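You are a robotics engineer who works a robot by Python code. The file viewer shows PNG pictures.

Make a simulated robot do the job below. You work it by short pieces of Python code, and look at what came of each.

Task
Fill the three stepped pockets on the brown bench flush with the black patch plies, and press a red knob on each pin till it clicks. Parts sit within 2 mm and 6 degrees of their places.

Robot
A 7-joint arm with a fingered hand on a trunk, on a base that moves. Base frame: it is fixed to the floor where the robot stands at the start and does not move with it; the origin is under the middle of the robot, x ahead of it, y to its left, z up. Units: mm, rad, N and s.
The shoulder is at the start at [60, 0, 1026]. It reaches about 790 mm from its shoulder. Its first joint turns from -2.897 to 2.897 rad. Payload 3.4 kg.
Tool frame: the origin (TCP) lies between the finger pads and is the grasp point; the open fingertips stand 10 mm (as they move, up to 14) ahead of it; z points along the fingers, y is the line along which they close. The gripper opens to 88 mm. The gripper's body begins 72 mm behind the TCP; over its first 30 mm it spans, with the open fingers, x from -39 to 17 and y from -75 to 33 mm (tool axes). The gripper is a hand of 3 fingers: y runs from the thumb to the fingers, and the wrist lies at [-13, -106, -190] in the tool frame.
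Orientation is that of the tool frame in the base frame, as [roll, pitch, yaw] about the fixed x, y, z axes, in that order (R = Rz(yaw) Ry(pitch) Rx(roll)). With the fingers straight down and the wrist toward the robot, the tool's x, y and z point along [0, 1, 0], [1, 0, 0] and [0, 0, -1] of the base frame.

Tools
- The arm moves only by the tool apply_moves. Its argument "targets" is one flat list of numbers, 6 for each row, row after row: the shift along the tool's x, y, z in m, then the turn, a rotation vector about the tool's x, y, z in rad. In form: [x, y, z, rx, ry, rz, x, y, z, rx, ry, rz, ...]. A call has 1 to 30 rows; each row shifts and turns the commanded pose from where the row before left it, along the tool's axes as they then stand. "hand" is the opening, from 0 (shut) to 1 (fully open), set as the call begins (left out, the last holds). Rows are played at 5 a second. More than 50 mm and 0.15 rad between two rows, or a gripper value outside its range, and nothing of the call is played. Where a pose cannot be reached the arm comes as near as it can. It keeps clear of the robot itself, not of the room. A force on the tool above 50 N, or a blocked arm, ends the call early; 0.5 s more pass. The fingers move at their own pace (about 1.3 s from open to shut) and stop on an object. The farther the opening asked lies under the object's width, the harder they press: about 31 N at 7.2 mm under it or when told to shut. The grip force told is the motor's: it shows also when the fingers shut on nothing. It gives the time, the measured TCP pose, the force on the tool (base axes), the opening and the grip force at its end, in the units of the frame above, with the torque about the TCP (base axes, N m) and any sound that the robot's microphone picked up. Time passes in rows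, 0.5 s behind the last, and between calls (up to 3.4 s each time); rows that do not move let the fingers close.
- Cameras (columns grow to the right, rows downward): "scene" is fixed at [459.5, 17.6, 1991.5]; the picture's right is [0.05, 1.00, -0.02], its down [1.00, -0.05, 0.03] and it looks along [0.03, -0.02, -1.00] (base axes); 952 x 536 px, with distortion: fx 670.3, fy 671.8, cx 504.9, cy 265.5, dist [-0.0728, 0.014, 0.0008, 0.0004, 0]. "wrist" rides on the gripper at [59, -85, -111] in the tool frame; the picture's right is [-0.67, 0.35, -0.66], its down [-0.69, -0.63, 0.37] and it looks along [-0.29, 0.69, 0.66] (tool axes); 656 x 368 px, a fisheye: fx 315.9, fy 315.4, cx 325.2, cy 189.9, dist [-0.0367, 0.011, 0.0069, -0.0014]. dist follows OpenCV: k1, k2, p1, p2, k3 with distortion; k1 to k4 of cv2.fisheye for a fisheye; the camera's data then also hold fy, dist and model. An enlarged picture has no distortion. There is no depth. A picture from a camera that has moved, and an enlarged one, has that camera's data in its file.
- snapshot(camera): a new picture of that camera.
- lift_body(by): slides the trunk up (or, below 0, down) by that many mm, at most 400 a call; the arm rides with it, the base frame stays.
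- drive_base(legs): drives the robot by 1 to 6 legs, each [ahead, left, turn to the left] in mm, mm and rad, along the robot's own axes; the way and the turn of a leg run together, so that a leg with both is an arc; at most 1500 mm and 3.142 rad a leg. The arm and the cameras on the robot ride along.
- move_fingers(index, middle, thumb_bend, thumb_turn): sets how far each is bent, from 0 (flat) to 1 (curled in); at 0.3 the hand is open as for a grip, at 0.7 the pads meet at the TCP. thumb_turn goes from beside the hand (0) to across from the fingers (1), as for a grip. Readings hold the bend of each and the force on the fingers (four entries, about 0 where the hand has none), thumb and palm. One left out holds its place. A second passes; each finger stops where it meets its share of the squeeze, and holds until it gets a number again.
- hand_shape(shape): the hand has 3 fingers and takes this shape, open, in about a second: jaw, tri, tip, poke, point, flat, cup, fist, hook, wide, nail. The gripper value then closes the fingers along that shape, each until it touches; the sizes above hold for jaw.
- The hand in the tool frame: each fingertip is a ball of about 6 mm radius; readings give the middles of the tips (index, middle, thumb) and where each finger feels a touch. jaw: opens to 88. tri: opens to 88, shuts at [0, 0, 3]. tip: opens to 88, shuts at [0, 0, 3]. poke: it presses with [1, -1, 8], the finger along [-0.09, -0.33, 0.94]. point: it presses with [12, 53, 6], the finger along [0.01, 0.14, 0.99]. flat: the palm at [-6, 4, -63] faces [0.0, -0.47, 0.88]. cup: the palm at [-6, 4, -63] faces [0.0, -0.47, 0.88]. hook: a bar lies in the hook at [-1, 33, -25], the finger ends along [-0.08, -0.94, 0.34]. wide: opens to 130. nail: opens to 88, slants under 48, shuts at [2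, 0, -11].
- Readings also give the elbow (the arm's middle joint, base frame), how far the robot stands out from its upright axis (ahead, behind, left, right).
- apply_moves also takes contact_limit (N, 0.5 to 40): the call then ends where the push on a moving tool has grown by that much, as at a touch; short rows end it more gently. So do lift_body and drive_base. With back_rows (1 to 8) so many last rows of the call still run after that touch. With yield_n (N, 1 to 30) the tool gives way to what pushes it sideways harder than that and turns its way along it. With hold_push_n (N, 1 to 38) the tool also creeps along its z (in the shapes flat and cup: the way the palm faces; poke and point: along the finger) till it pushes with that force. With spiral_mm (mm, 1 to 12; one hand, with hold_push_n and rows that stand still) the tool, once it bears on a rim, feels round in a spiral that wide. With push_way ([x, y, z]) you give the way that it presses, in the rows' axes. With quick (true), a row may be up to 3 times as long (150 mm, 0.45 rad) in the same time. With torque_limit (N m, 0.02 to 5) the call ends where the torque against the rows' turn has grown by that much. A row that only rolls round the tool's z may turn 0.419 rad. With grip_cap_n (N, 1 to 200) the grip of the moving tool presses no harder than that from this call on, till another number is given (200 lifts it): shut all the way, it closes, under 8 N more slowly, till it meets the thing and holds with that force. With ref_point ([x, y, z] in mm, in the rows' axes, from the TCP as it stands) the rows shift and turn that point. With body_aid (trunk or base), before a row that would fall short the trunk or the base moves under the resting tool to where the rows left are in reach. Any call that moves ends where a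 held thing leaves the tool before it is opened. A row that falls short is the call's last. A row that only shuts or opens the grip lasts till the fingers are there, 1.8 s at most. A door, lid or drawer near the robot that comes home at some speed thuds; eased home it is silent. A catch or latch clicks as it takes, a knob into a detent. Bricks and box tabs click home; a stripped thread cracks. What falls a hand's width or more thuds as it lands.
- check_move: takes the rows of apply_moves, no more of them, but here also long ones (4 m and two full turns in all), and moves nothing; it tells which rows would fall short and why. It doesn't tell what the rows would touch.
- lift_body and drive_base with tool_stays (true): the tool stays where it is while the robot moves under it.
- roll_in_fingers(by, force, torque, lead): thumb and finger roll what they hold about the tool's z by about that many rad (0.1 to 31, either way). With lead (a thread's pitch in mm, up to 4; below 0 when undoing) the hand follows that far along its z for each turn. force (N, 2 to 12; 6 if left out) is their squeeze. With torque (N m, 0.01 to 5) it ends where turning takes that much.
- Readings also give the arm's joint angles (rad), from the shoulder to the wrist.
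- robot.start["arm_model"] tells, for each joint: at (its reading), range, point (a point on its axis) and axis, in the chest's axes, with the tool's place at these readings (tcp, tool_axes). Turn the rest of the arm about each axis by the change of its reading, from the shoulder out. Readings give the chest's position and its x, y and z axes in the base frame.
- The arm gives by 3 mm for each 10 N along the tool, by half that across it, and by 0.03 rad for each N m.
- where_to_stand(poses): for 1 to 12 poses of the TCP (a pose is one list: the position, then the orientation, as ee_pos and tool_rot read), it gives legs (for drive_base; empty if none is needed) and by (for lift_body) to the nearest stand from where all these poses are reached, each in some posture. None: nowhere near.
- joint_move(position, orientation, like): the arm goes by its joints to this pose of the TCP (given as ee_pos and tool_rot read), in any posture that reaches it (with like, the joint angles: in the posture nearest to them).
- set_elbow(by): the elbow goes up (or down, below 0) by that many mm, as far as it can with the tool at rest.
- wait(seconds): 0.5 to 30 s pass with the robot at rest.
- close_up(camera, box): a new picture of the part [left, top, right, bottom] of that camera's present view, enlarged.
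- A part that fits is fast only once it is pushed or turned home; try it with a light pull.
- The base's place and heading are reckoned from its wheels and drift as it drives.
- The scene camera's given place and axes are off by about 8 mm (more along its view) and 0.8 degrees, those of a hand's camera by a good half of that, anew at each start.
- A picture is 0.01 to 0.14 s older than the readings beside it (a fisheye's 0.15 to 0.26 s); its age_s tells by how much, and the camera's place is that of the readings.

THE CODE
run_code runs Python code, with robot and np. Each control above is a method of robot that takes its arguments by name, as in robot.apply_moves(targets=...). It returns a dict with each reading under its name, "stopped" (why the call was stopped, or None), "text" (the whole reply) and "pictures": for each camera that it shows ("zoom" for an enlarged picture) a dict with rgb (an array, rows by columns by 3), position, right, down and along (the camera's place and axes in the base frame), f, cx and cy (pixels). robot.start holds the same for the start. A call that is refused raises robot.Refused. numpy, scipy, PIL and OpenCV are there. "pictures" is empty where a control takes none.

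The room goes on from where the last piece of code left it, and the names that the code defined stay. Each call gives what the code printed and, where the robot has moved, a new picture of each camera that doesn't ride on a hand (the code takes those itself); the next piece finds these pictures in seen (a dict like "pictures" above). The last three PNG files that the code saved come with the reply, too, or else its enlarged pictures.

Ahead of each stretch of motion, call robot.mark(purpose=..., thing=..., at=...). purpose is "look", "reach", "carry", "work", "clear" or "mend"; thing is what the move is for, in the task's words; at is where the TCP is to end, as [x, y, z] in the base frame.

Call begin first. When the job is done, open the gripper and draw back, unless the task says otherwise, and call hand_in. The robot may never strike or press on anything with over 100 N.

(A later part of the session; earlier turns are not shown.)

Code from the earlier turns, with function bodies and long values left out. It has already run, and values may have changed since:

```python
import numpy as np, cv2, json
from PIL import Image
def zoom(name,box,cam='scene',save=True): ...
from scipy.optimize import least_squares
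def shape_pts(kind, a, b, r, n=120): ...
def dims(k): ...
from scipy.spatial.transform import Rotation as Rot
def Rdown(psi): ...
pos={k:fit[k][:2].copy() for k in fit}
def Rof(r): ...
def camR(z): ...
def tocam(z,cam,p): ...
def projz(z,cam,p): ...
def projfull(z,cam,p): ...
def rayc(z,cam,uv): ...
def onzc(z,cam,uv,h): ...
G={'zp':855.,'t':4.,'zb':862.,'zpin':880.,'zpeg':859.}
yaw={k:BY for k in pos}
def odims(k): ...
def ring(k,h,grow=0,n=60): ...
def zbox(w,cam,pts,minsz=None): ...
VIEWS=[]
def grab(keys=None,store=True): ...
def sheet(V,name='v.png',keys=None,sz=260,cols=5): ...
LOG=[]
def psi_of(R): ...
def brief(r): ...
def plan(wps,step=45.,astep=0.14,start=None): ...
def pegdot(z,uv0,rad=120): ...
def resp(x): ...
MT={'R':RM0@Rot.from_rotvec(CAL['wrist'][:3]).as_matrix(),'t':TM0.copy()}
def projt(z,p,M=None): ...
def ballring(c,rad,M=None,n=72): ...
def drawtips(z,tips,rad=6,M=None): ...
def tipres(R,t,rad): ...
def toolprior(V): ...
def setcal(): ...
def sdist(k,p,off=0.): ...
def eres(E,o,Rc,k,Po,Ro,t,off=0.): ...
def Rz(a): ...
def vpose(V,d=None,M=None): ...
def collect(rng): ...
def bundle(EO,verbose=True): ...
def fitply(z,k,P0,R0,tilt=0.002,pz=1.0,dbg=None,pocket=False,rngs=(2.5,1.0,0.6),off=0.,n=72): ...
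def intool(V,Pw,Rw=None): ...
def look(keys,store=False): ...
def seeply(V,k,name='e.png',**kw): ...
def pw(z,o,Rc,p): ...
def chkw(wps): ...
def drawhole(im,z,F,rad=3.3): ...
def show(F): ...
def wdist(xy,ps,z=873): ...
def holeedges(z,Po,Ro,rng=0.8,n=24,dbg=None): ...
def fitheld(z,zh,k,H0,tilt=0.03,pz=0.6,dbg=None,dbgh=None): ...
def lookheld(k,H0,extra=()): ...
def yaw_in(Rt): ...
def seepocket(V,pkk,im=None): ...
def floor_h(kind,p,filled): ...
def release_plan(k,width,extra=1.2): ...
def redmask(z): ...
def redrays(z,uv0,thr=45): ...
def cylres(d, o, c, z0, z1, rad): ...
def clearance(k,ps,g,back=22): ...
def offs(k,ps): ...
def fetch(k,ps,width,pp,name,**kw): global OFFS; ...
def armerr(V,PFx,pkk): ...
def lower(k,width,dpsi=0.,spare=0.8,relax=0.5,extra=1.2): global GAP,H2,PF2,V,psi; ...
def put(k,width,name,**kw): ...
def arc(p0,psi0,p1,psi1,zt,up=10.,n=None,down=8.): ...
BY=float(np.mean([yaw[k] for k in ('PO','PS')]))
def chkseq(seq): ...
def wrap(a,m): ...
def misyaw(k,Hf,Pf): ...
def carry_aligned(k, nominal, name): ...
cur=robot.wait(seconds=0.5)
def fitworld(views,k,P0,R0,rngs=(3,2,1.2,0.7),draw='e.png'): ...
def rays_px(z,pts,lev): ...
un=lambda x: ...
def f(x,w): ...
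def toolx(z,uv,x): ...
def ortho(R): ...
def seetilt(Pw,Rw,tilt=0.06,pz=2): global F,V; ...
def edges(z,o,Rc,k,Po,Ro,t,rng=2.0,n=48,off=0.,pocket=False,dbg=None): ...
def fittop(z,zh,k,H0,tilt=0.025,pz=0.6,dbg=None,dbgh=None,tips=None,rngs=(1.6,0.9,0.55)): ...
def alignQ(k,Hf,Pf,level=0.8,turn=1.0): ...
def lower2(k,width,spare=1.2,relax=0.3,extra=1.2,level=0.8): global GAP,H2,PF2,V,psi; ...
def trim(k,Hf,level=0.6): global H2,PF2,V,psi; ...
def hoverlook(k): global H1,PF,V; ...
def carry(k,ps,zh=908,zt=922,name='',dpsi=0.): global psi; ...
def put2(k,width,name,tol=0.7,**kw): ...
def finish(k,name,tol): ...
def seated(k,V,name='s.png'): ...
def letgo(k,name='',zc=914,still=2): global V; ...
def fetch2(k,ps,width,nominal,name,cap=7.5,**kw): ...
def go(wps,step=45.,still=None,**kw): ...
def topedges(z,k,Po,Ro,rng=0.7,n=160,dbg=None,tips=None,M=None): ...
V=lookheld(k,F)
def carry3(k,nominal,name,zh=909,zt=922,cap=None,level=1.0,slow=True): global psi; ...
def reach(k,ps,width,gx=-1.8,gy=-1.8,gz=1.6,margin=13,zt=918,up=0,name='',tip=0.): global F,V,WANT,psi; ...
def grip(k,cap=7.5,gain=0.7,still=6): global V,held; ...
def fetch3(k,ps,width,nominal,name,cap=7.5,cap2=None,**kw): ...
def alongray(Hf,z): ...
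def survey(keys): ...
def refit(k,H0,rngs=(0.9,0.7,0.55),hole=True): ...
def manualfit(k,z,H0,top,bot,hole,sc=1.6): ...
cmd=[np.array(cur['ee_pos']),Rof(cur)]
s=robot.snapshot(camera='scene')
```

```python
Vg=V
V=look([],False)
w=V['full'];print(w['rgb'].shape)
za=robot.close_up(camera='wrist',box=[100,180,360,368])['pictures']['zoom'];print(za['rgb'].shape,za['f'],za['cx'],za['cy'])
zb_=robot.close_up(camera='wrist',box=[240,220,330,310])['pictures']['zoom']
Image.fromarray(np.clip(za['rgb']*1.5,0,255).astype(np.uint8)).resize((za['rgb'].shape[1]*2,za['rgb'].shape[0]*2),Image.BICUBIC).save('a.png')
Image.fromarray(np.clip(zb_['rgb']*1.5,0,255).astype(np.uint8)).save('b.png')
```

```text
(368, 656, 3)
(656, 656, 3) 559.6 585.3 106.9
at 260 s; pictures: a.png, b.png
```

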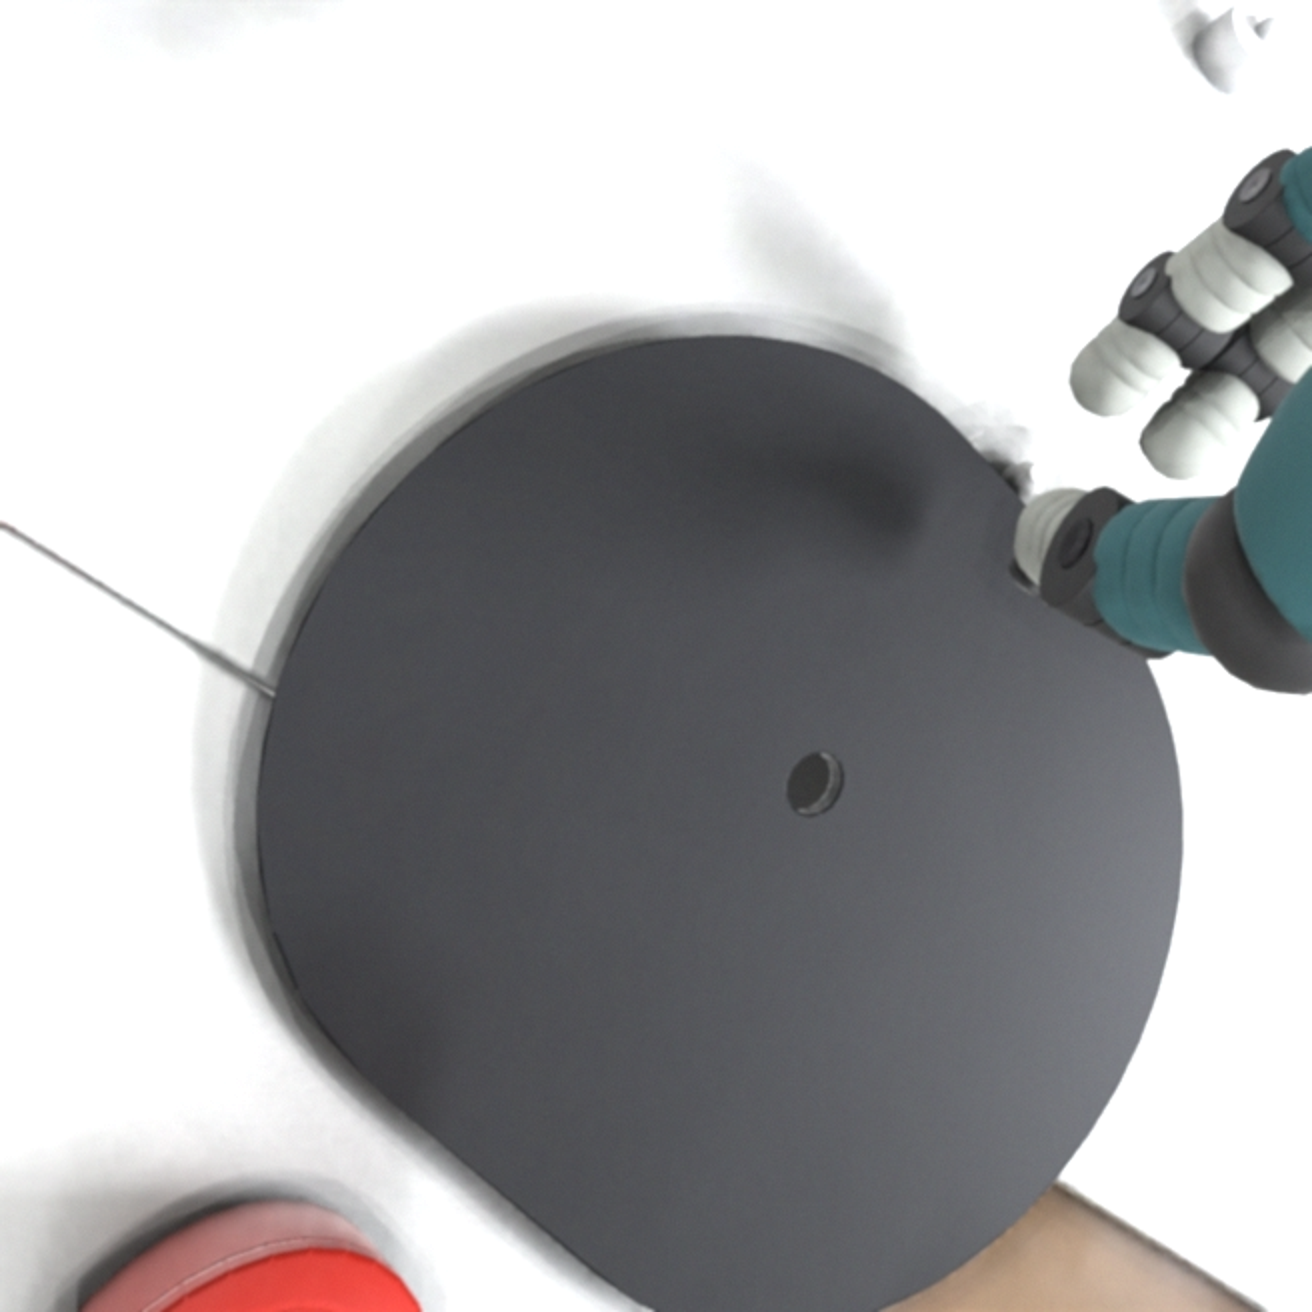

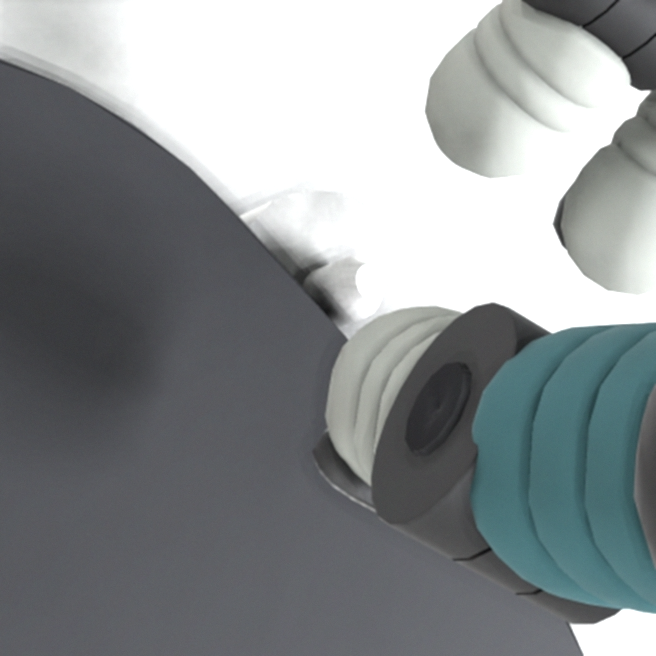

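```python
top=[(725,336),(600,355),(500,403),(400,485),(330,575),(275,695),(258,820),(272,925),(330,1040),(430,1135),(530,1220),(630,1300),(900,1307),(1000,1245),(1090,1135),(1160,985),(1183,830),(1170,720),(1147,660),(1020,500),(970,443),(900,380),(820,347)]
E=rays_px(za,(np.array(top)+0.5)/2-0.5,0)
P0,R0=intool(V,[601,-299,865],Rot.from_rotvec([-0.168,0,0]).as_matrix()@Rz(BY))
un=lambda x:(P0+x[:3],R0@Rot.from_rotvec(x[3:]/1000).as_matrix())
hr=rays_px(za,(np.array([(815,784)])+0.5)/2-0.5,0)[0,:3]
def f(x):
    Po,Ro=un(x);c=(Po-MT['t'])@MT['R']
    return np.r_[eres(E,MT['t'],MT['R'],'O6',Po,Ro,G['t'])/1.5e-3,(c/np.linalg.norm(c)-hr)/1.5e-3]
s=least_squares(f,np.zeros(6));Pp,Rp=un(s.x);print(s.x,np.std(s.fun))
im=za['rgb'].copy();Ff=fitply(za,'O6',Pp,Rp,tilt=0.05,pz=3,dbg=im,rngs=(1.5,0.8,0.5),n=120);print(show(Ff))
p,R=vpose(V)[2:]
for P_,R_ in ((Pp,Rp),(Ff['P'],Ff['R'])):
    Pw=p+R@P_;Rw=R@R_;print('centre',Pw,'axes',Rw.T.round(3),'yaw',np.degrees(np.arctan2(Rw[1,0],Rw[0,0])),'tilt',np.degrees(np.arccos(Rw[2,2])))
    a,b,r_=dims('O6');q,_=shape_pts('',a,b,r_-1e-6,200);bt=np.c_[q,np.full(len(q),-3.9)]@Rw.T+Pw;print('lowest',bt[bt[:,2].argmin()],'highest',bt[bt[:,2].argmax()])
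    print('post in ply frame',Rw.T@(np.r_[pos['O6'],867.5]-Pw))
Image.fromarray(im).save('a.png')
# thumb and index slant at the failed grip
def onplane(z,uv,x0):
    d=MT['R']@rays_px(z,[uv],0)[0,:3];return MT['t']+d*(x0-MT['t'][0])/d[0]
zg=Vg['z']['O6']
for x0 in (6,7,8): print('thumb IP',onplane(zg,(310,468),x0),Vg['read']['fingertips'][2])
for x0 in (10,11,12): print('index DIP',onplane(zg,(457,97),x0),'PIP',onplane(zg,(513,62),x0+1),Vg['read']['fingertips'][0])
for x0 in (6,7,8): print('now thumb IP',onplane(za,(1075/2,542/2),x0),cur['fingertips'][2])
for x0 in (10,11,12): print('now index DIP',onplane(za,(1143/2,283/2),x0),'PIP',onplane(za,(1255/2,186/2),x0+1),cur['fingertips'][0])
print(len(VIEWS),[ (v['read']['finger_gap'],list(v['z'])[:2]) for v in VIEWS])
```

```text
[   5.75   -2.15   -0.66    3.17   32.21 -151.13] 0.5099470333234946
P [  4.33 -48.18  26.42] x [  0.21  -0.09   0.12 -10.5   -1.13   5.43] sd [0.04 0.03 0.09 3.3  2.14 1.98] n 76 rms 0.26
centre [ 606.86 -297.13  865.64] axes [[ 0.98 -0.2   0.  ]
 [ 0.2   0.97 -0.16]
 [ 0.03  0.16  0.99]] yaw -11.751460258324217 tilt 9.385584616176699
lowest [ 600.03 -253.03  854.75] highest [ 613.44 -342.48  868.83]
post in ply frame [  4.   -46.48  -5.8 ]
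centre [ 607.07 -297.05  865.52] axes [[ 0.98 -0.2   0.  ]
 [ 0.2   0.96 -0.17]
 [ 0.03  0.17  0.98]] yaw -11.433808561189203 tilt 9.987590337474195
lowest [ 599.98 -253.11  854.19] highest [ 613.91 -342.33  869.16]
post in ply frame [  3.54 -46.57  -6.19]
thumb IP [  6.  -44.2 -11.4] [0.4, -51.9, 1.3]
thumb IP [  7.   -44.91 -13.3 ] [0.4, -51.9, 1.3]
thumb IP [  8.   -45.63 -15.2 ] [0.4, -51.9, 1.3]
index DIP [10.   41.16 -5.05] PIP [ 11.    40.36 -23.53] [5.3, 43.4, 4.4]
index DIP [11.   38.7  -7.23] PIP [ 12.    37.86 -25.37] [5.3, 43.4, 4.4]
index DIP [12.   36.24 -9.4 ] PIP [ 13.    35.37 -27.22] [5.3, 43.4, 4.4]
now thumb IP [  6.   -22.35 -10.12] [-0.6, -29.4, 5.5]
now thumb IP [  7.   -23.47 -12.04] [-0.6, -29.4, 5.5]
now thumb IP [  8.   -24.58 -13.96] [-0.6, -29.4, 5.5]
now index DIP [10.   21.45 -1.37] PIP [ 11.    30.71 -21.41] [5.4, 30.1, 4.0]
now index DIP [11.   19.38 -3.62] PIP [ 12.    28.41 -23.3 ] [5.4, 30.1, 4.0]
now index DIP [12.   17.31 -5.87] PIP [ 13.    26.11 -25.18] [5.4, 30.1, 4.0]
22 [(87.9, ['C1', 'C3']), (51.3, ['C1', 'C3']), (48.5, ['C1', 'C3']), (48.5, ['C1']), (37.5, ['PC', 'PS']), (60.4, ['C2']), (69.8, ['C3']), (80.7, ['C4']), (94.2, ['C5']), (99.0, ['C6']), (41.7, ['S1']), (52.9, ['S2']), (66.9, ['S3']), (77.1, ['S4']), (88.5, ['S5']), (97.5, ['S6']), (38.1, ['O1']), (50.3, ['O2']), (95.3, ['O3']), (76.4, ['O4']), (88.3, ['O5']), (96.8, ['O6'])]
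at 260 s; pictures: a.png
```

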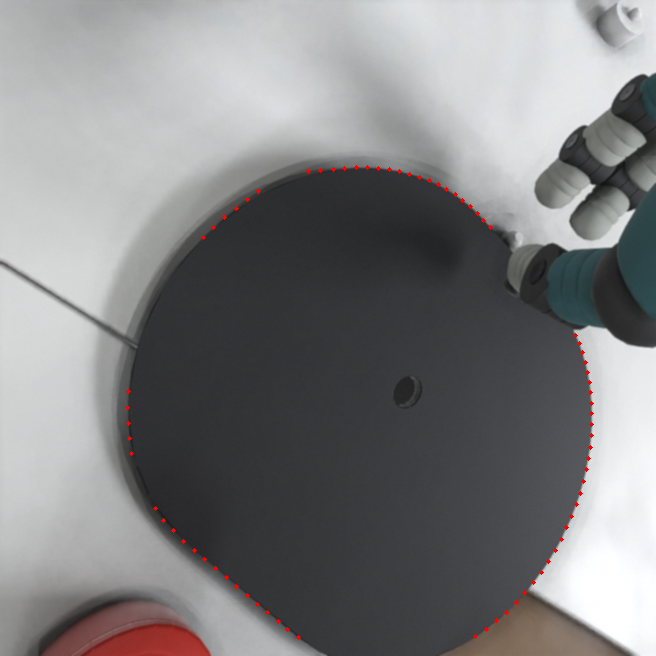

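```python
for p_,R_,kw,r in LOG:
    if 'touch' in r and r['finger_gap']>62:
        t=r['touch'];ft=np.array(r['fingertips'])
        try:
            t=np.array(t,float)
            if t.shape!=(3,3): raise ValueError
            d=t-ft
            print('%.0f gap %.1f gf %.1f'%(r['time'],r['finger_gap'],r['gripper_force']),'th',ft[2,1:],'d',d[2,1:],'| fi',ft[:2,1:].mean(0),'d',d[:2,1:].mean(0),'bend',r['bend'][:3],'F',r['finger forces'][0],r['finger forces'][1],r['finger forces'][4])
        except Exception as e: print('%.0f'%r['time'],r['finger_gap'],t)
A=np.array([[r['finger_gap'],*r['bend'][:3],*np.array(r['fingertips'])[:2,1:].mean(0),*r['fingertips'][2][1:]] for _,_,_,r in LOG if 'touch' not in r and r['shape']=='wide'])
print(np.unique(A.round(2),axis=0))
```

```text
51 69.1 [[7.4, 44.3, 9.2], None, [1.7, -46.8, 8.1]]
57 gap 73.2 gf 8.2 th [-45.2   2.2] d [ 5.  -2.1] | fi [41.35  3.15] d [-3.2  -0.55] bend [0.37, 0.37, 0.36] F 4.9 3.2 8.1
59 gap 73.9 gf 7.8 th [-45.2   2.2] d [ 4.4 -0.4] | fi [42.65  2.95] d [-4.1  -0.05] bend [0.37, 0.37, 0.36] F 4.9 3.8 8.2
60 gap 73.9 gf 7.6 th [-45.2   2.2] d [ 5.  -0.9] | fi [43.    3.15] d [-3.8 -1. ] bend [0.37, 0.37, 0.36] F 5.1 3.9 7.9
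71 gap 87.9 gf 8.1 th [-51.6   1.3] d [ 4.6 -1.3] | fi [47.7   2.25] d [-4.25 -0.9 ] bend [0.32, 0.32, 0.33] F 5.2 2.9 8.2
75 gap 84.9 gf 7.8 th [-51.6   1.3] d [ 3.  -0.3] | fi [47.85  3.  ] d [-4.35 -1.4 ] bend [0.33, 0.32, 0.33] F 4.7 2.8 7.0
76 gap 84.5 gf 8.2 th [-51.6   1.3] d [ 3.7 -0.6] | fi [47.85  3.  ] d [-3.1  0.3] bend [0.33, 0.32, 0.3] F 4.6 5.3 7.1
140 68.6 [[5.7, 43.1, 8.7], None, [4.1, -45.8, 8.8]]
147 gap 74.7 gf 7.4 th [-42.9   2.2] d [3.7 1.3] | fi [41.35  2.85] d [-4.3  0.5] bend [0.38, 0.38, 0.33] F 4.7 2.7 5.8
151 gap 73.8 gf 7.8 th [-44.4   3.2] d [4.2 0.6] | fi [40.5   3.05] d [-4.25  0.5 ] bend [0.39, 0.38, 0.34] F 4.4 1.9 6.0
152 gap 73.7 gf 7.5 th [-44.4   3.2] d [4.8 0.2] | fi [40.45  3.45] d [-4.5  0.3] bend [0.39, 0.39, 0.34] F 4.2 1.6 6.3
160 gap 83.5 gf 7.5 th [-50.5   1.1] d [4.2 0.8] | fi [46.45  3.35] d [-4.85 -1.25] bend [0.34, 0.34, 0.33] F 6.1 4.5 8.2
168 gap 84.8 gf 7.6 th [-49.6   1. ] d [ 4.7 -0.9] | fi [47.05  3.2 ] d [-3.85 -1.4 ] bend [0.32, 0.33, 0.27] F 5.3 2.4 7.5
172 gap 84.4 gf 9.1 th [-49.   2.] d [ 3.8 -0.1] | fi [47.05  3.2 ] d [-4.15 -0.75] bend [0.32, 0.32, 0.31] F 4.8 3.0 7.7
173 gap 84.2 gf 9.7 th [-49.   2.] d [3.9 0.2] | fi [46.8  3.3] d [-2.45  0.8 ] bend [0.33, 0.33, 0.31] F 4.7 4.5 7.6
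210 gap 73.9 gf 7.4 th [-44.9   2.3] d [5.7 0. ] | fi [41.6  3.5] d [-3.15 -0.6 ] bend [0.37, 0.37, 0.36] F 4.1 2.4 7.2
215 gap 74.8 gf 7.1 th [-44.9   3.6] d [ 4.7 -1.7] | fi [41.6  3.5] d [-3.55 -0.75] bend [0.37, 0.37, 0.35] F 4.1 3.2 7.0
217 gap 75.6 gf 8.0 th [-44.5   2.9] d [4.2 0.1] | fi [41.05  3.45] d [-3.45 -0.95] bend [0.38, 0.37, 0.34] F 3.6 2.7 6.4
243 gap 70.0 gf 7.6 th [-41.9   2.1] d [ 4.1 -0.7] | fi [40.5  3.5] d [-4.85 -0.9 ] bend [0.39, 0.38, 0.39] F 4.1 2.1 7.4
248 gap 69.9 gf 7.8 th [-41.7   2. ] d [ 5.  -0.2] | fi [40.5  3.5] d [-3.5 -0.8] bend [0.38, 0.38, 0.39] F 4.3 2.5 6.9
250 gap 69.9 gf 7.5 th [-41.3   2.3] d [ 4.3 -0.5] | fi [40.5  3.5] d [-3.4  -0.95] bend [0.38, 0.38, 0.39] F 4.3 2.6 7.1
257 gap 82.8 gf 7.5 th [-51.9   1.3] d [ 3.5 -0.8] | fi [42.4  3.5] d [-4.2  -0.35] bend [0.34, 0.37, 0.23] F 7.8 3.8 9.2
[[ 28.6    0.6    0.58   0.59  17.7    2.6  -15.4    1.2 ]
 [ 29.9    0.56   0.56   0.56  21.35   4.05 -22.5    3.4 ]
 [ 35.9    0.54   0.54   0.54  23.6    3.15 -25.4    3.3 ]
 [ 38.1    0.52   0.52   0.53  25.3    3.1  -26.2    2.2 ]
 [ 41.7    0.51   0.51   0.52  27.35   2.9  -28.4    2.9 ]
 [ 43.6    0.51   0.5    0.5   27.4    3.05 -28.9    3.1 ]
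 [ 44.2    0.5    0.5    0.5   27.6    2.95 -28.9    3.1 ]
 [ 46.1    0.49   0.49   0.49  29.05   3.75 -29.5    2.8 ]
 [ 50.3    0.47   0.47   0.48  31.25   3.2  -32.1    3.1 ]
 [ 50.8    0.47   0.47   0.47  31.25   2.7  -31.9    2.9 ]
 [ 52.9    0.45   0.46   0.47  32.55   3.85 -33.1    3.1 ]
 [ 60.2    0.43   0.43   0.43  35.8    3.8  -37.3    2.9 ]
 [ 60.6    0.43   0.43   0.43  35.8    3.8  -37.3    2.9 ]
 [ 62.7    0.42   0.42   0.41  36.65   3.4  -37.     3.2 ]
 [ 64.7    0.47   0.47   0.37  31.35   3.6  -29.4    5.5 ]
 [ 66.1    0.39   0.39   0.4   39.6    2.85 -40.5    1.7 ]
 [ 66.9    0.4    0.41   0.39  38.35   3.5  -39.9    3.1 ]
 [ 69.5    0.39   0.39   0.39  40.15   3.7  -40.6    3.2 ]
 [ 72.8    0.43   0.41   0.36  35.9    4.35 -33.7    4.9 ]
 [ 76.4    0.36   0.36   0.34  43.45   3.2  -44.2    2.4 ]
 [ 77.1    0.35   0.36   0.35  44.75   4.05 -45.1    2.8 ]
 [ 77.3    0.35   0.35   0.35  44.85   3.35 -46.2    1.9 ]
 [ 79.1    0.32   0.32   0.36  47.55   3.   -47.7    1.8 ]
 [ 79.7    0.32   0.33   0.35  47.05   2.85 -47.5    2.4 ]
 [ 79.8    0.32   0.33   0.34  47.05   2.85 -48.2    2.1 ]
 [ 84.2    0.32   0.31   0.31  47.9    2.55 -49.6    2.2 ]
 [ 88.3    0.31   0.31   0.3   49.15   2.15 -49.2    1.2 ]
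 [ 88.5    0.29   0.3    0.33  49.9    2.95 -51.3    1.1 ]
 [ 89.5    0.29   0.28   0.35  51.5    2.1  -52.8   -0.3 ]
 [ 91.4    0.29   0.28   0.38  51.5    2.1  -52.9    0.1 ]
 [ 94.2    0.29   0.28   0.38  53.1    1.15 -52.9    0.  ]
 [ 94.8    0.27   0.27   0.16  53.8    0.65 -56.3   -1.2 ]
 [ 95.     0.27   0.27   0.15  53.8    0.65 -56.3   -1.2 ]
 [ 95.3    0.3    0.28   0.38  51.65   1.9  -53.1   -0.2 ]
 [ 96.8    0.28   0.27   0.1   53.15   1.65 -54.9   -1.3 ]
 [ 97.5    0.26   0.26   0.05  54.45   0.35 -55.6   -2.3 ]
 [ 99.     0.24   0.25   0.06  57.1   -1.05 -57.7   -2.6 ]
 [101.5    0.26   0.26   0.04  56.45  -1.   -57.    -1.8 ]]
at 260 s; pictures: none, as the robot has not moved
```

```python
for v,k,th,dip,pip in ((VIEWS[20],'O5',(317,462),(484,70),(535,40)),(VIEWS[21],'O6',(324,528),(485,97),(537,72))):
    z=v['z'][k];ft=np.array(v['read']['fingertips'])
    print(k,ft.tolist())
    for x0 in (6,7,8):
        a=onplane(z,th,x0);d=ft[2]-a;print('  thumb IP',a,'len %.1f slant %.0f'%(np.hypot(*d[1:]),np.degrees(np.arctan2(-d[1],d[2]))))
    for x0 in (10,11,12):
        a=onplane(z,dip,x0);d=ft[0]-a;print('  index DIP',a,'len %.1f slant %.0f'%(np.hypot(*d[1:]),np.degrees(np.arctan2(d[1],d[2]))),'PIP',onplane(z,pip,x0+1))
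tiles=[]
for v,k in ((VIEWS[16],'O1'),(VIEWS[12],'S3'),(VIEWS[19],'O4'),(VIEWS[20],'O5'),(VIEWS[21],'O6'),(VIEWS[9],'C6')):
    z=v['z'][k];im=np.clip(z['rgb']*1.2,0,255).astype(np.uint8).copy()
    for t in np.array(v['read']['fingertips']):
        pts=projt(z,t+np.outer([0,-5,-10,-15],[0,0,1]))
        for u,vv in pts: cv2.circle(im,(int(u),int(vv)),3,(255,0,0),-1)
    cv2.putText(im,str(v['read']['finger_gap']),(10,30),0,1,(255,255,0),2);tiles.append(im)
Image.fromarray(np.vstack([np.hstack(tiles[:3]),np.hstack(tiles[3:])])).save('t.png')
for i,(p_,R_,kw,r) in enumerate(LOG):
    if 80<r['time']<112: print(i,r['time'],r['ee_pos'],kw,r['finger_gap'],r['gripper_force'],r['force'],r.get('touch'))
for j,k in ((11,'S2'),(15,'S6')):
    v=VIEWS[j];print(k,v['read']['time'],intool(v,np.r_[pos[k],G['zp']])[0],fitply(v['z'][k],k,*intool(v,np.r_[pos[k],G['zp']],Rz(yaw[k])))['P'])
```

```text
O5 [[4.7, 49.3, 1.6], [-9.0, 49.0, 2.7], [-0.3, -49.2, 1.2]]
  thumb IP [  6.   -43.42 -10.57] len 13.1 slant 26
  thumb IP [  7.   -44.14 -12.48] len 14.6 slant 20
  thumb IP [  8.   -44.87 -14.4 ] len 16.2 slant 16
  index DIP [10.   48.6  -7.81] len 9.4 slant 4 PIP [ 11.    46.19 -25.28]
  index DIP [11.   45.99 -9.93] len 12.0 slant 16 PIP [ 12.    43.58 -27.09]
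  index DIP [ 12.    43.39 -12.05] len 14.9 slant 23 PIP [ 13.    40.97 -28.9 ]
O6 [[4.3, 50.9, 2.4], [-10.4, 55.4, 0.9], [0.4, -54.9, -1.3]]
  thumb IP [  6.   -53.41 -16.67] len 15.4 slant 6
  thumb IP [  7.   -53.96 -18.47] len 17.2 slant 3
  thumb IP [  8.   -54.5  -20.27] len 19.0 slant 1
  index DIP [10.   49.52 -5.88] len 8.4 slant 9 PIP [ 11.    44.06 -26.06]
  index DIP [11.   46.9  -8.04] len 11.2 slant 21 PIP [ 12.    41.49 -27.85]
  index DIP [ 12.    44.27 -10.2 ] len 14.2 slant 28 PIP [ 13.    38.92 -29.64]
38 81.8 [717.6, -134.9, 874.0] {'hand': 0.3230769230769231} 41.7 0.0 [0.2, 0.1, -0.2] None
39 83.7 [717.7, -134.9, 874.0] {'hand': 0.0, 'grip_cap_n': 8} 25.0 8.0 [0.0, 0.2, 0.0] [[4.5, 13.0, 3.5], [-7.7, 13.8, 2.8], [-0.8, -15.4, 1.7]]
40 85.9 [480.1, -57.2, 906.9] {} 25.0 8.2 [0.3, 0.4, 0.0] [[4.9, 12.8, 2.7], [-7.0, 14.6, 3.1], [-0.4, -14.7, 2.2]]
41 87.8 [480.1, -57.9, 877.4] {'contact_limit': 5} 24.1 8.3 [1.6, -1.3, -0.8] [[5.4, 13.0, 2.9], [-7.5, 13.1, 2.7], [0.2, -14.6, 2.6]]
42 89.1 [479.6, -57.6, 877.3] {'hand': np.float64(0.2483092064594757)} 29.9 0.1 [0.0, 0.6, 0.1] None
43 90.2 [482.3, -55.1, 913.6] {} 29.9 0.0 [-0.4, 0.3, 0.3] None
44 92.2 [628.6, -45.4, 872.9] {'hand': 0.4153846153846154} 52.9 0.1 [0.6, -0.7, 0.5] None
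45 93.7 [628.6, -45.0, 871.1] {'hand': 0.0, 'grip_cap_n': 8} 28.6 0.1 [0.2, 0.0, -0.5] None
46 97.3 [628.6, -45.0, 871.1] {'hand': 0.47692307692307695} 62.7 0.1 [0.2, 0.1, -0.1] None
47 102.2 [607.4, -46.4, 901.5] {'hand': 0.3923076923076923} 50.8 0.0 [0.5, -0.1, -0.1] None
48 104.3 [602.9, -44.7, 869.4] {'contact_limit': 4} 51.0 0.0 [-0.6, -0.6, 1.4] [None, None, [2.5, -35.7, 10.5]]
49 106.4 [603.1, -44.7, 869.1] {'hand': 0.0, 'grip_cap_n': 6.5} 35.0 6.3 [0.5, 0.8, -0.2] [[5.4, 18.9, 3.3], [-10.4, 18.5, 3.4], [0.7, -21.8, 2.0]]
50 108.9 [480.3, -55.5, 910.0] {} 34.9 6.3 [0.4, 0.6, -0.7] [[4.9, 19.3, 3.6], [-10.3, 19.0, 2.6], [0.5, -21.2, 2.0]]
51 110.6 [482.7, -56.1, 884.4] {'contact_limit': 5} 35.7 6.5 [-0.7, -0.4, 0.7] [[5.5, 17.8, 3.4], [-8.8, 17.8, 2.3], [0.9, -21.4, 1.5]]
52 111.8 [481.3, -56.3, 883.9] {} 35.5 6.4 [-0.6, -0.6, -0.2] [[4.9, 17.0, 3.1], [-9.3, 19.3, 2.2], [-0.5, -21.3, 3.0]]
S2 92.2 [-2.16 -1.49  1.11] [-2.06 -0.39  2.83]
S6 158.2 [-1.48 -2.42  1.23] [-0.89 -1.07  0.42]
at 260 s; pictures: t.png
```

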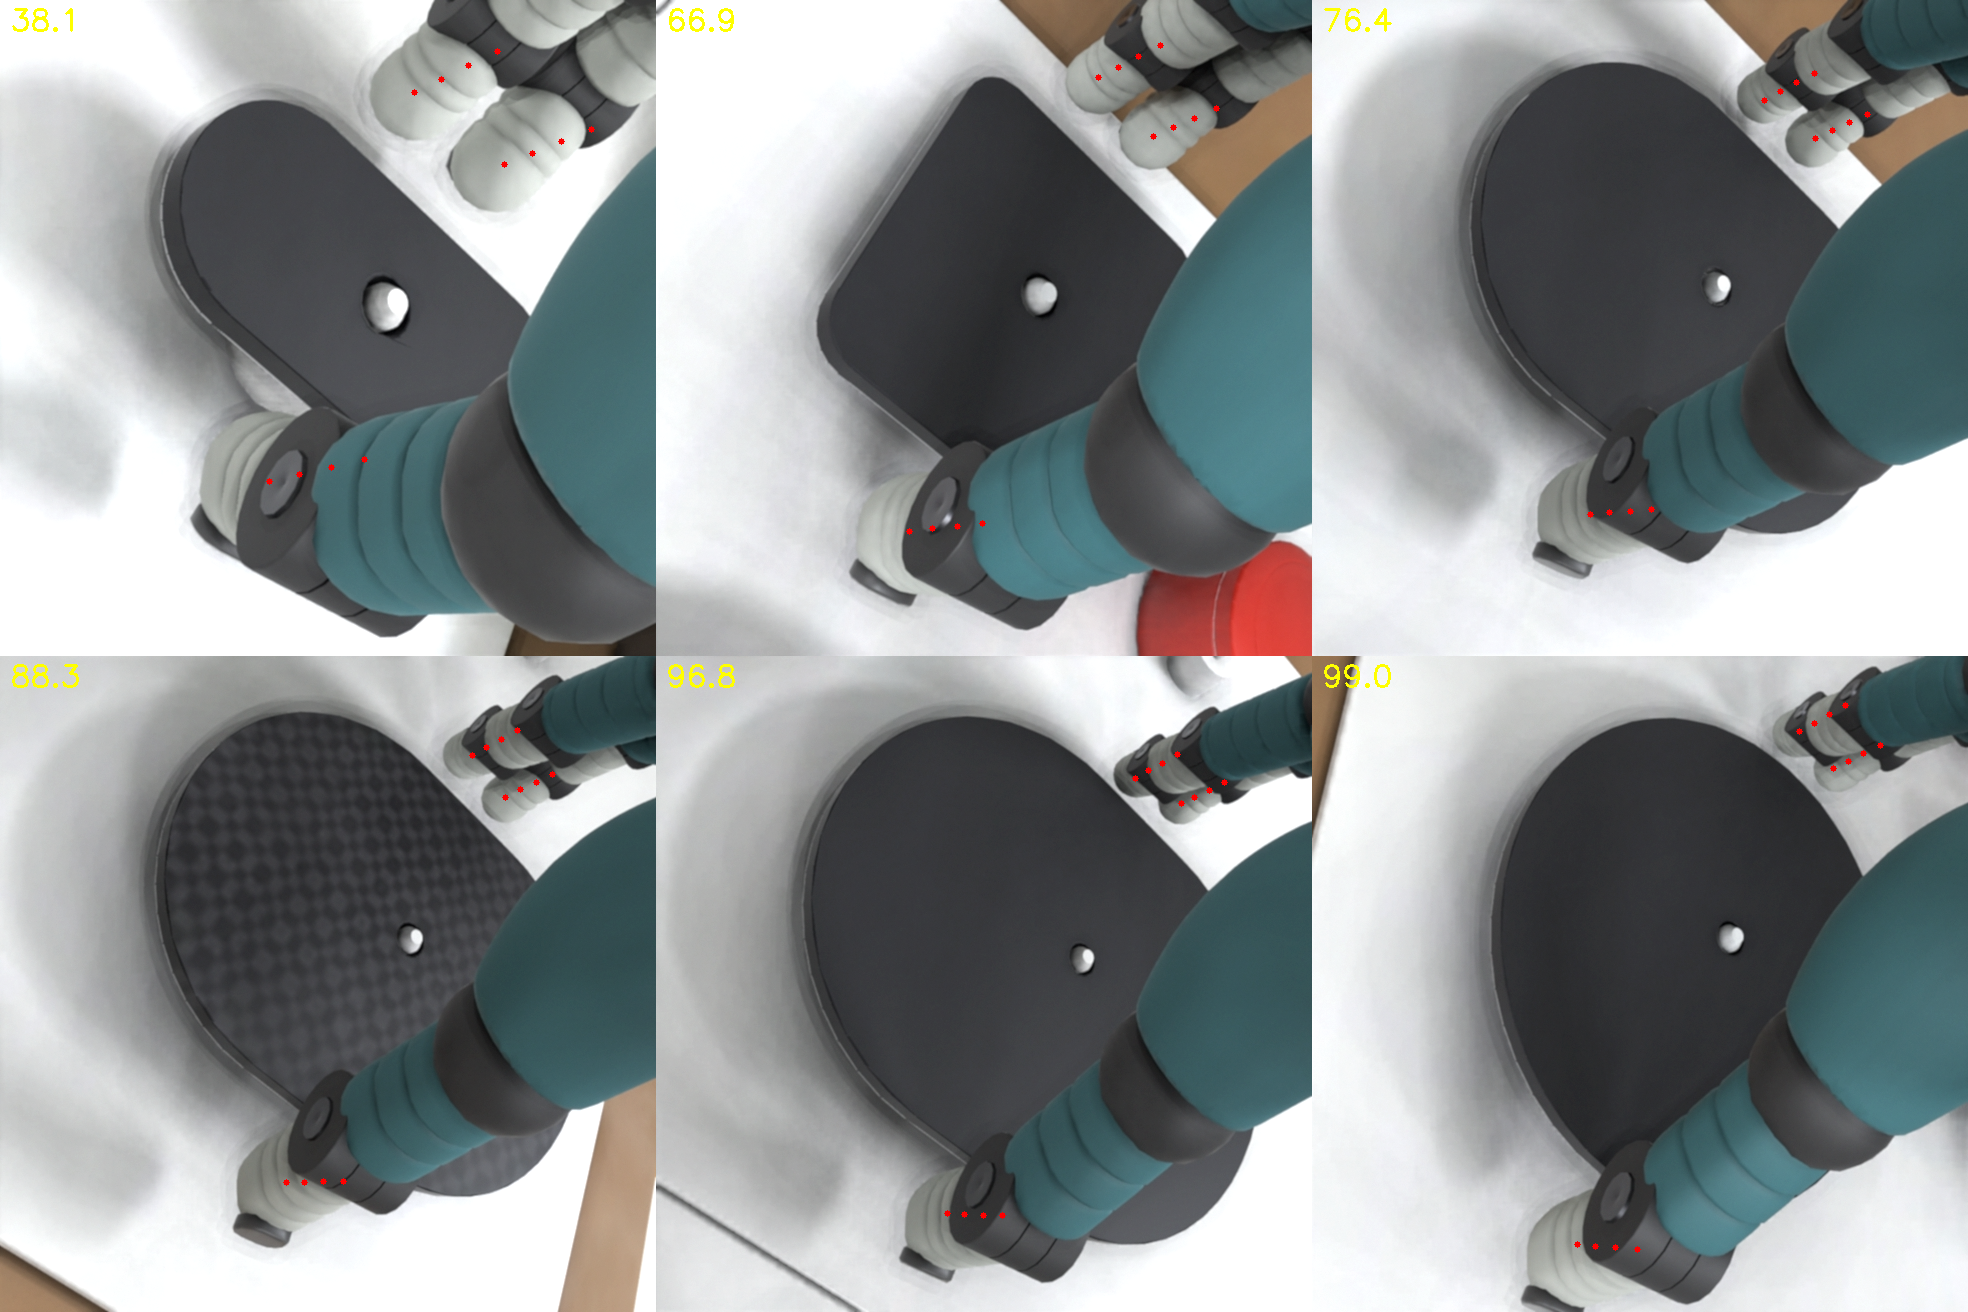

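```python
print({k:np.round(v,1).tolist() for k,v in pos.items() if v[1]<-200}, dims('C6'),dims('S6'),dims('O6'))
zc_=robot.close_up(camera='wrist',box=[85,78,145,138])['pictures']['zoom']
o,Rc,p,R=vpose(V)
def circ(c,r,z,n=40): a=np.linspace(0,2*np.pi,n,endpoint=False);return np.c_[c[0]+r*np.cos(a),c[1]+r*np.sin(a),np.full(n,z)]
def draw(z,pts,im,col):
    for u,v in projt(z,(np.atleast_2d(pts)-p)@R): cv2.circle(im,(int(round(u)),int(round(v))),1,col,-1)
kk=min((k for k in pos if k[0] in 'CSO'),key=lambda k:np.linalg.norm(pos[k]-[717,-350]));print(kk,pos[kk])
tl=[]
for z,c in ((zb_,pos['O6']),(zc_,pos[kk])):
    im=np.clip((z['rgb'].astype(float)-70)*1.9,0,255).astype(np.uint8)
    draw(z,circ(c,8,867.5),im,(255,0,0));draw(z,circ(c,8,854),im,(0,0,255));draw(z,circ(c,2.75,867.5,20),im,(0,160,0));draw(z,np.r_[c,872.6],im,(255,0,255));tl.append(im)
Image.fromarray(np.hstack(tl)).save('t.png')
```

```text
{'C3': [618.0, -214.4], 'C4': [451.3, -336.0], 'O2': [712.9, -219.3], 'O4': [594.4, -473.6], 'O6': [601.2, -343.8], 'S3': [726.1, -350.2], 'S5': [444.4, -466.0], 'K1': [706.3, -411.3], 'K2': [626.0, -237.6]} (46, 46, 46) (44, 44, 7) (58, 43, 43)
S3 [ 726.12 -350.22]
at 260 s; pictures: t.png
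```

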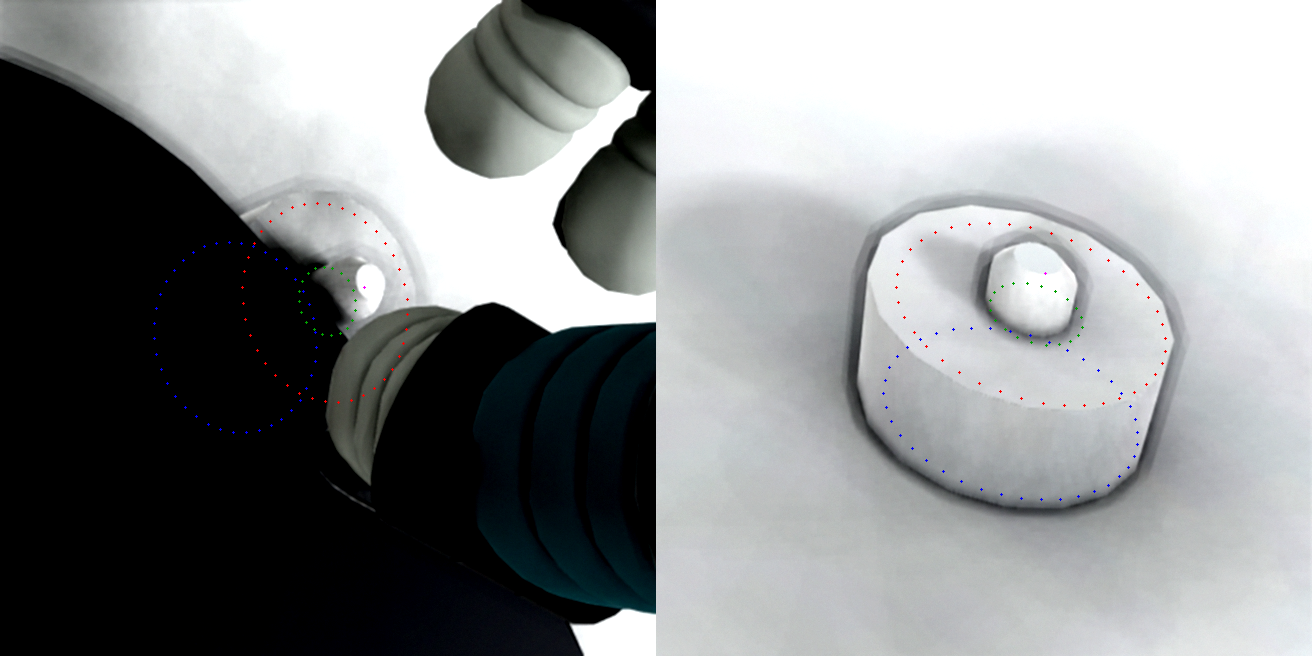

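```python
PEG=pos['O6'].copy()
uvec=lambda a:np.array([np.cos(np.radians(a)),np.sin(np.radians(a))])
def vpose_for(c1,beta,back=0.,ti=np.array([5,18.6]),tt=np.array([0,-19.6]),thi=94.):
    # tool xy and yaw so that index and thumb bear on the trailing round end (centre c1, ply yaw beta in deg)
    ri,rt=48.3,47.3;ch=np.linalg.norm(ti-tt);da=np.degrees(np.arccos((ri**2+rt**2-ch**2)/(2*ri*rt)))
    A=c1+ri*uvec(beta-90-thi);B=c1+rt*uvec(beta-90-thi-da)
    d=A-B;dt=(ti-tt)*[1,-1];ps=np.arctan2(d[1],d[0])-np.arctan2(dt[1],dt[0]);ps=(ps+np.pi)%(2*np.pi)-np.pi
    xy=A-(Rdown(ps)@np.r_[ti,0])[:2]+back*uvec(beta-90-thi-da/2)
    return xy,ps,A,B
Pw=p+R@Ff['P'];Rw=R@Ff['R'];beta0=-11.5
c1_0=(Pw+Rw@[-15,0,-1.95])[:2]
xy,ps0,A,B=vpose_for(c1_0,beta0,back=4.5);print(c1_0,xy,ps0,A,B,wdist(xy,ps0,866))
tgt=np.r_[xy-[0.8,0],866.3]
w=arc(cmd[0],psi_of(cmd[1]),tgt+[0,0,8],ps0,893,up=0,down=8)
wps=[(*x[:3],x[3],49.5) for x in w]
print(np.array([x[:4] for x in wps]));print(chkw(wps+[(*tgt,ps0)]))
robot.mark(purpose='mend',thing='largest oval patch ply',at=[float(x) for x in tgt])
r=go(wps,hand=25/130,still=0,grip_cap_n=7.5);psi=ps0
assert not r['stopped']
r=go([(*tgt,ps0,4)],contact_limit=3,still=2)
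def seeply(Pw,Rw,name='e.png',rngs=(3,1.5,0.8,0.5),tilt=0.05):
    global V,Ff
    V=look([],False);P0,R0=intool(V,Pw,Rw);V=lookheld('O6',dict(P=P0,R=R0))
    im=V['z']['O6']['rgb'].copy();Ff=fitply(V['z']['O6'],'O6',P0,R0,tilt=tilt,pz=2,dbg=im,rngs=rngs,n=140);print('in tool',show(Ff))
    o,Rc,p,R=vpose(V);Pw=p+R@Ff['P'];Rw=R@Ff['R']
    c1=(Pw+Rw@[-15,0,-1.95])[:2];be=np.degrees(np.arctan2(Rw[1,0],Rw[0,0]));b=np.degrees(np.arctan2(*(c1-PEG)[::-1]))
    a_,b_,r_=dims('O6');q,_=shape_pts('',a_,b_,r_-1e-6,200);bt=np.c_[q,np.full(len(q),-3.9)]@Rw.T+Pw
    print('centre',Pw,'yaw %.1f tilt %.1f downhill %.0f'%(be,np.degrees(np.arccos(Rw[2,2])),np.degrees(np.arctan2(Rw[1,2],Rw[0,2]))),'c1',c1,'r %.1f bearing %.1f theta %.1f'%(np.linalg.norm(c1-PEG),b,be+90-b),'edge to peg axis %.1f'%np.linalg.norm(bt[:,:2]-PEG,axis=1).min(),'lowest %.1f'%bt[:,2].min(),'tcp',p)
    print('tips in ply frame',(np.array(cur['fingertips'])-Ff['P'])@Ff['R'])
    for pts,col in ((circ(PEG,9,867.5),(0,120,255)),(circ(PEG,2.5,867.5,12),(0,200,0))):
        for u,v in projt(V['z']['O6'],(pts-p)@R): cv2.circle(im,(int(round(u)),int(round(v))),0,col,-1)
    Image.fromarray(cv2.resize(im,None,fx=1.6,fy=1.6,interpolation=cv2.INTER_CUBIC)).save(name)
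    return Pw,Rw
Pw,Rw=seeply(Pw,Rw)
```

```text
[ 592.3  -294.41] [ 552.78 -262.51] -0.8390925012422956 [ 545.76 -281.5 ] [ 570.84 -252.26] 451.7052085016315
[[ 595.98 -336.36  892.96   -0.12]
 [ 588.21 -323.32  892.99   -0.25]
 [ 580.09 -309.68  893.     -0.38]
 [ 571.96 -296.05  892.81   -0.51]
 [ 563.84 -282.42  891.39   -0.65]
 [ 556.13 -269.48  888.33   -0.77]
 [ 551.98 -262.51  882.3    -0.84]
 [ 551.98 -262.51  874.3    -0.84]]
every row is in reach
t 262.6 pos [552.1, -262.7, 872.7] rot [3.136, -0.002, -0.843] F [0.0, 1.0, 0.5] gap 23.1 gf 0.1 tips [[4.8, 18.4, 2.9], [-9.3, 18.3, 3.3], [0.4, -19.0, 3.4]] q [-2.075, -0.869, -2.175, 1.58, -1.145, 1.658, 2.578] elbow [332.6, -183.4, 1180.3] chestz 1024 stop None | ['finger forces: [0.1, 0.0, 0.0, 0.1, 0.1, 0.0]', "joints allow a turn about the tool's z of: [0.698, -5.236]"]
   err [ 0.12 -0.19 -1.6 ] mrad [-5.22  2.84 -3.91]
t 264.0 pos [552.0, -261.6, 863.9] rot [3.136, -0.002, -0.843] F [-0.3, 0.3, 1.1] gap 23.1 gf 0.1 tips [[4.8, 18.4, 2.9], [-9.3, 18.3, 3.3], [0.4, -19.0, 3.4]] q [-2.079, -0.883, -2.183, 1.585, -1.155, 1.646, 2.588] elbow [335.1, -182.9, 1175.0] chestz 1024 stop None | ['mean force: [0.18, 0.0, 0.17]', 'finger forces: [0.0, 0.0, 0.1, 0.0, 0.0, 0.1]', "joints allow a turn about the tool's z of: [0.698, -5.236]"]
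   err [ 0.02  0.91 -2.4 ] mrad [-5.22  2.84 -3.91]
in tool P [ 63.16 -17.63   0.13] x [ 0.55 -0.2   0.26 -5.13  1.36  0.2 ] sd [0.03 0.02 0.06 1.96 1.64 1.54] n 109 rms 0.38
centre [ 607.59 -297.33  865.26] yaw -11.4 tilt 10.3 downhill 79 c1 [ 592.82 -294.7 ] r 49.8 bearing 99.7 theta -21.2 edge to peg axis 3.8 lowest 853.7 tcp [ 552.38 -261.94  865.37]
tips in ply frame [[-68.32   6.49  -1.52]
 [-79.55  14.96  -0.41]
 [-49.43  38.67   3.6 ]]
at 264 s; pictures: scene, e.png
```

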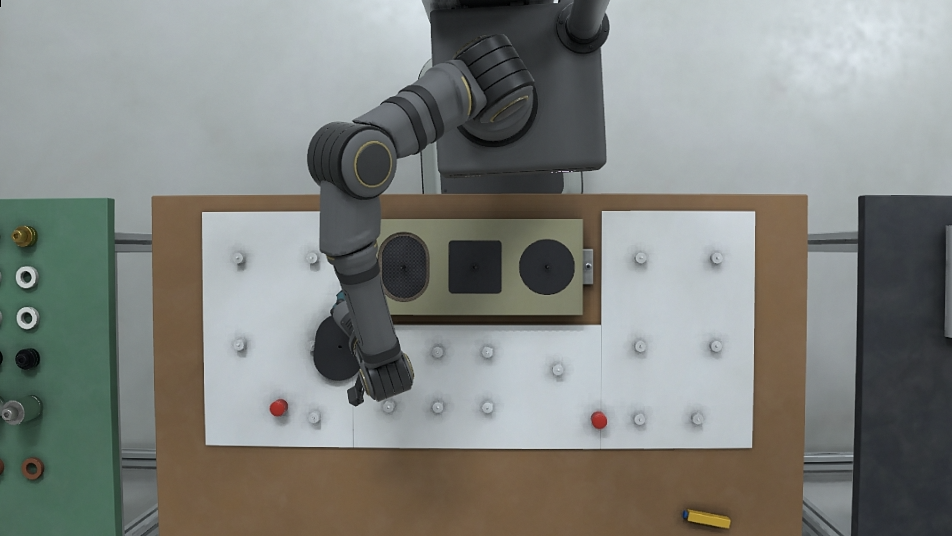

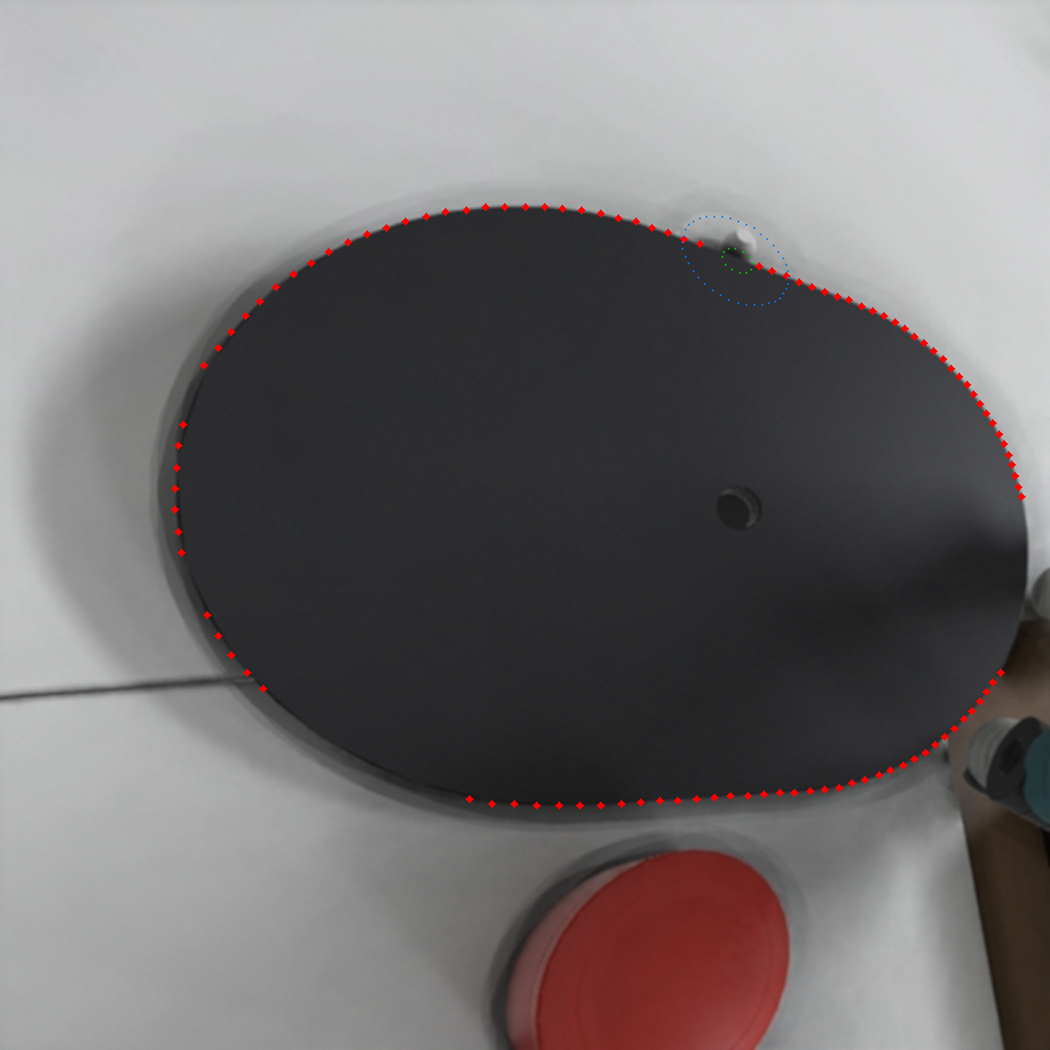

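```python
AE=np.array([0.4,0.5]);B0=90+beta0;B1=40.;BETA1=5.
def slide_wp(b,rad=45.9,z=None,AE=AE):
    f=(B0-b)/(B0-B1);be=beta0+(BETA1-beta0)*f**1.6;th=be+90-b
    xy,ps,_,_=vpose_for(PEG+rad*uvec(b),be)
    return (*(xy-AE),z if z else 866.4+np.interp(th,[0,15,25,55],[0,0.1,0.8,4.2]),ps,4.5)
wps=[slide_wp(B0,46.3)]+[slide_wp(b) for b in (73.5,68.5,63.5,58.5)]
print(np.array(wps));print(chkw(wps))
robot.mark(purpose='mend',thing='largest oval patch ply',at=[float(x) for x in wps[-1][:3]])
r=go(wps,contact_limit=5,still=2);psi=psi_of(cmd[1])
def leanpose(b,be,rad=46.):
    th=be+90-b;tau=np.arcsin(13.5/(81+30*np.sin(np.radians(th))));u=uvec(b)
    Rw=Rot.from_rotvec(tau*np.array([-u[1],u[0],0])).as_matrix()@Rz(np.radians(be))
    c1=np.r_[PEG+rad*u,867.5-(rad-9)*np.tan(tau)+1.95]
    return c1+Rw@[15,0,1.95],Rw
f=(B0-58.5)/(B0-B1);Pw,Rw=seeply(*leanpose(58.5,beta0+16.5*f**1.6),rngs=(5,3,1.5,0.8,0.5))
```

```text
[[ 574.02 -269.84  866.4    -0.84    4.5 ]
 [ 577.51 -271.6   866.44   -0.83    4.5 ]
 [ 580.66 -273.72  866.48   -0.81    4.5 ]
 [ 583.49 -276.49  866.76   -0.78    4.5 ]
 [ 586.03 -279.86  867.29   -0.74    4.5 ]]
every row is in reach
t 267.0 pos [585.9, -279.7, 866.0] rot [3.139, -0.001, -0.739] F [-0.7, -0.6, 0.0] gap 23.2 gf 0.0 tips [[4.8, 18.4, 2.9], [-9.3, 18.3, 3.3], [0.4, -19.0, 3.4]] q [-2.154, -0.958, -2.213, 1.419, -1.234, 1.649, 2.44] elbow [352.5, -184.1, 1158.1] chestz 1024 stop None | ['mean force: [-0.07, 0.4, -0.06]', 'finger forces: [0.1, 0.0, 0.0, 0.0, 0.1, 0.0]', "joints allow a turn about the tool's z of: [1.047, -4.189]"]
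   err [-0.13  0.16 -1.29] mrad [-2.59  1.01 -0.9 ]
in tool P [ 57.62 -17.88   0.02] x [  0.7    0.18  -0.99 -58.47 -61.63  58.97] sd [0.03 0.02 0.06 2.28 1.33 1.53] n 131 rms 0.42
centre [ 640.71 -306.46  866.06] yaw -2.1 tilt 10.7 downhill 85 c1 [ 625.68 -306.28] r 44.8 bearing 56.9 theta 31.1 edge to peg axis 2.1 lowest 854.1 tcp [ 586.09 -280.82  866.1 ]
tips in ply frame [[-63.72   7.06  -2.24]
 [-74.39  16.2   -1.05]
 [-42.86  37.95   3.19]]
at 267 s; pictures: scene, e.png
```

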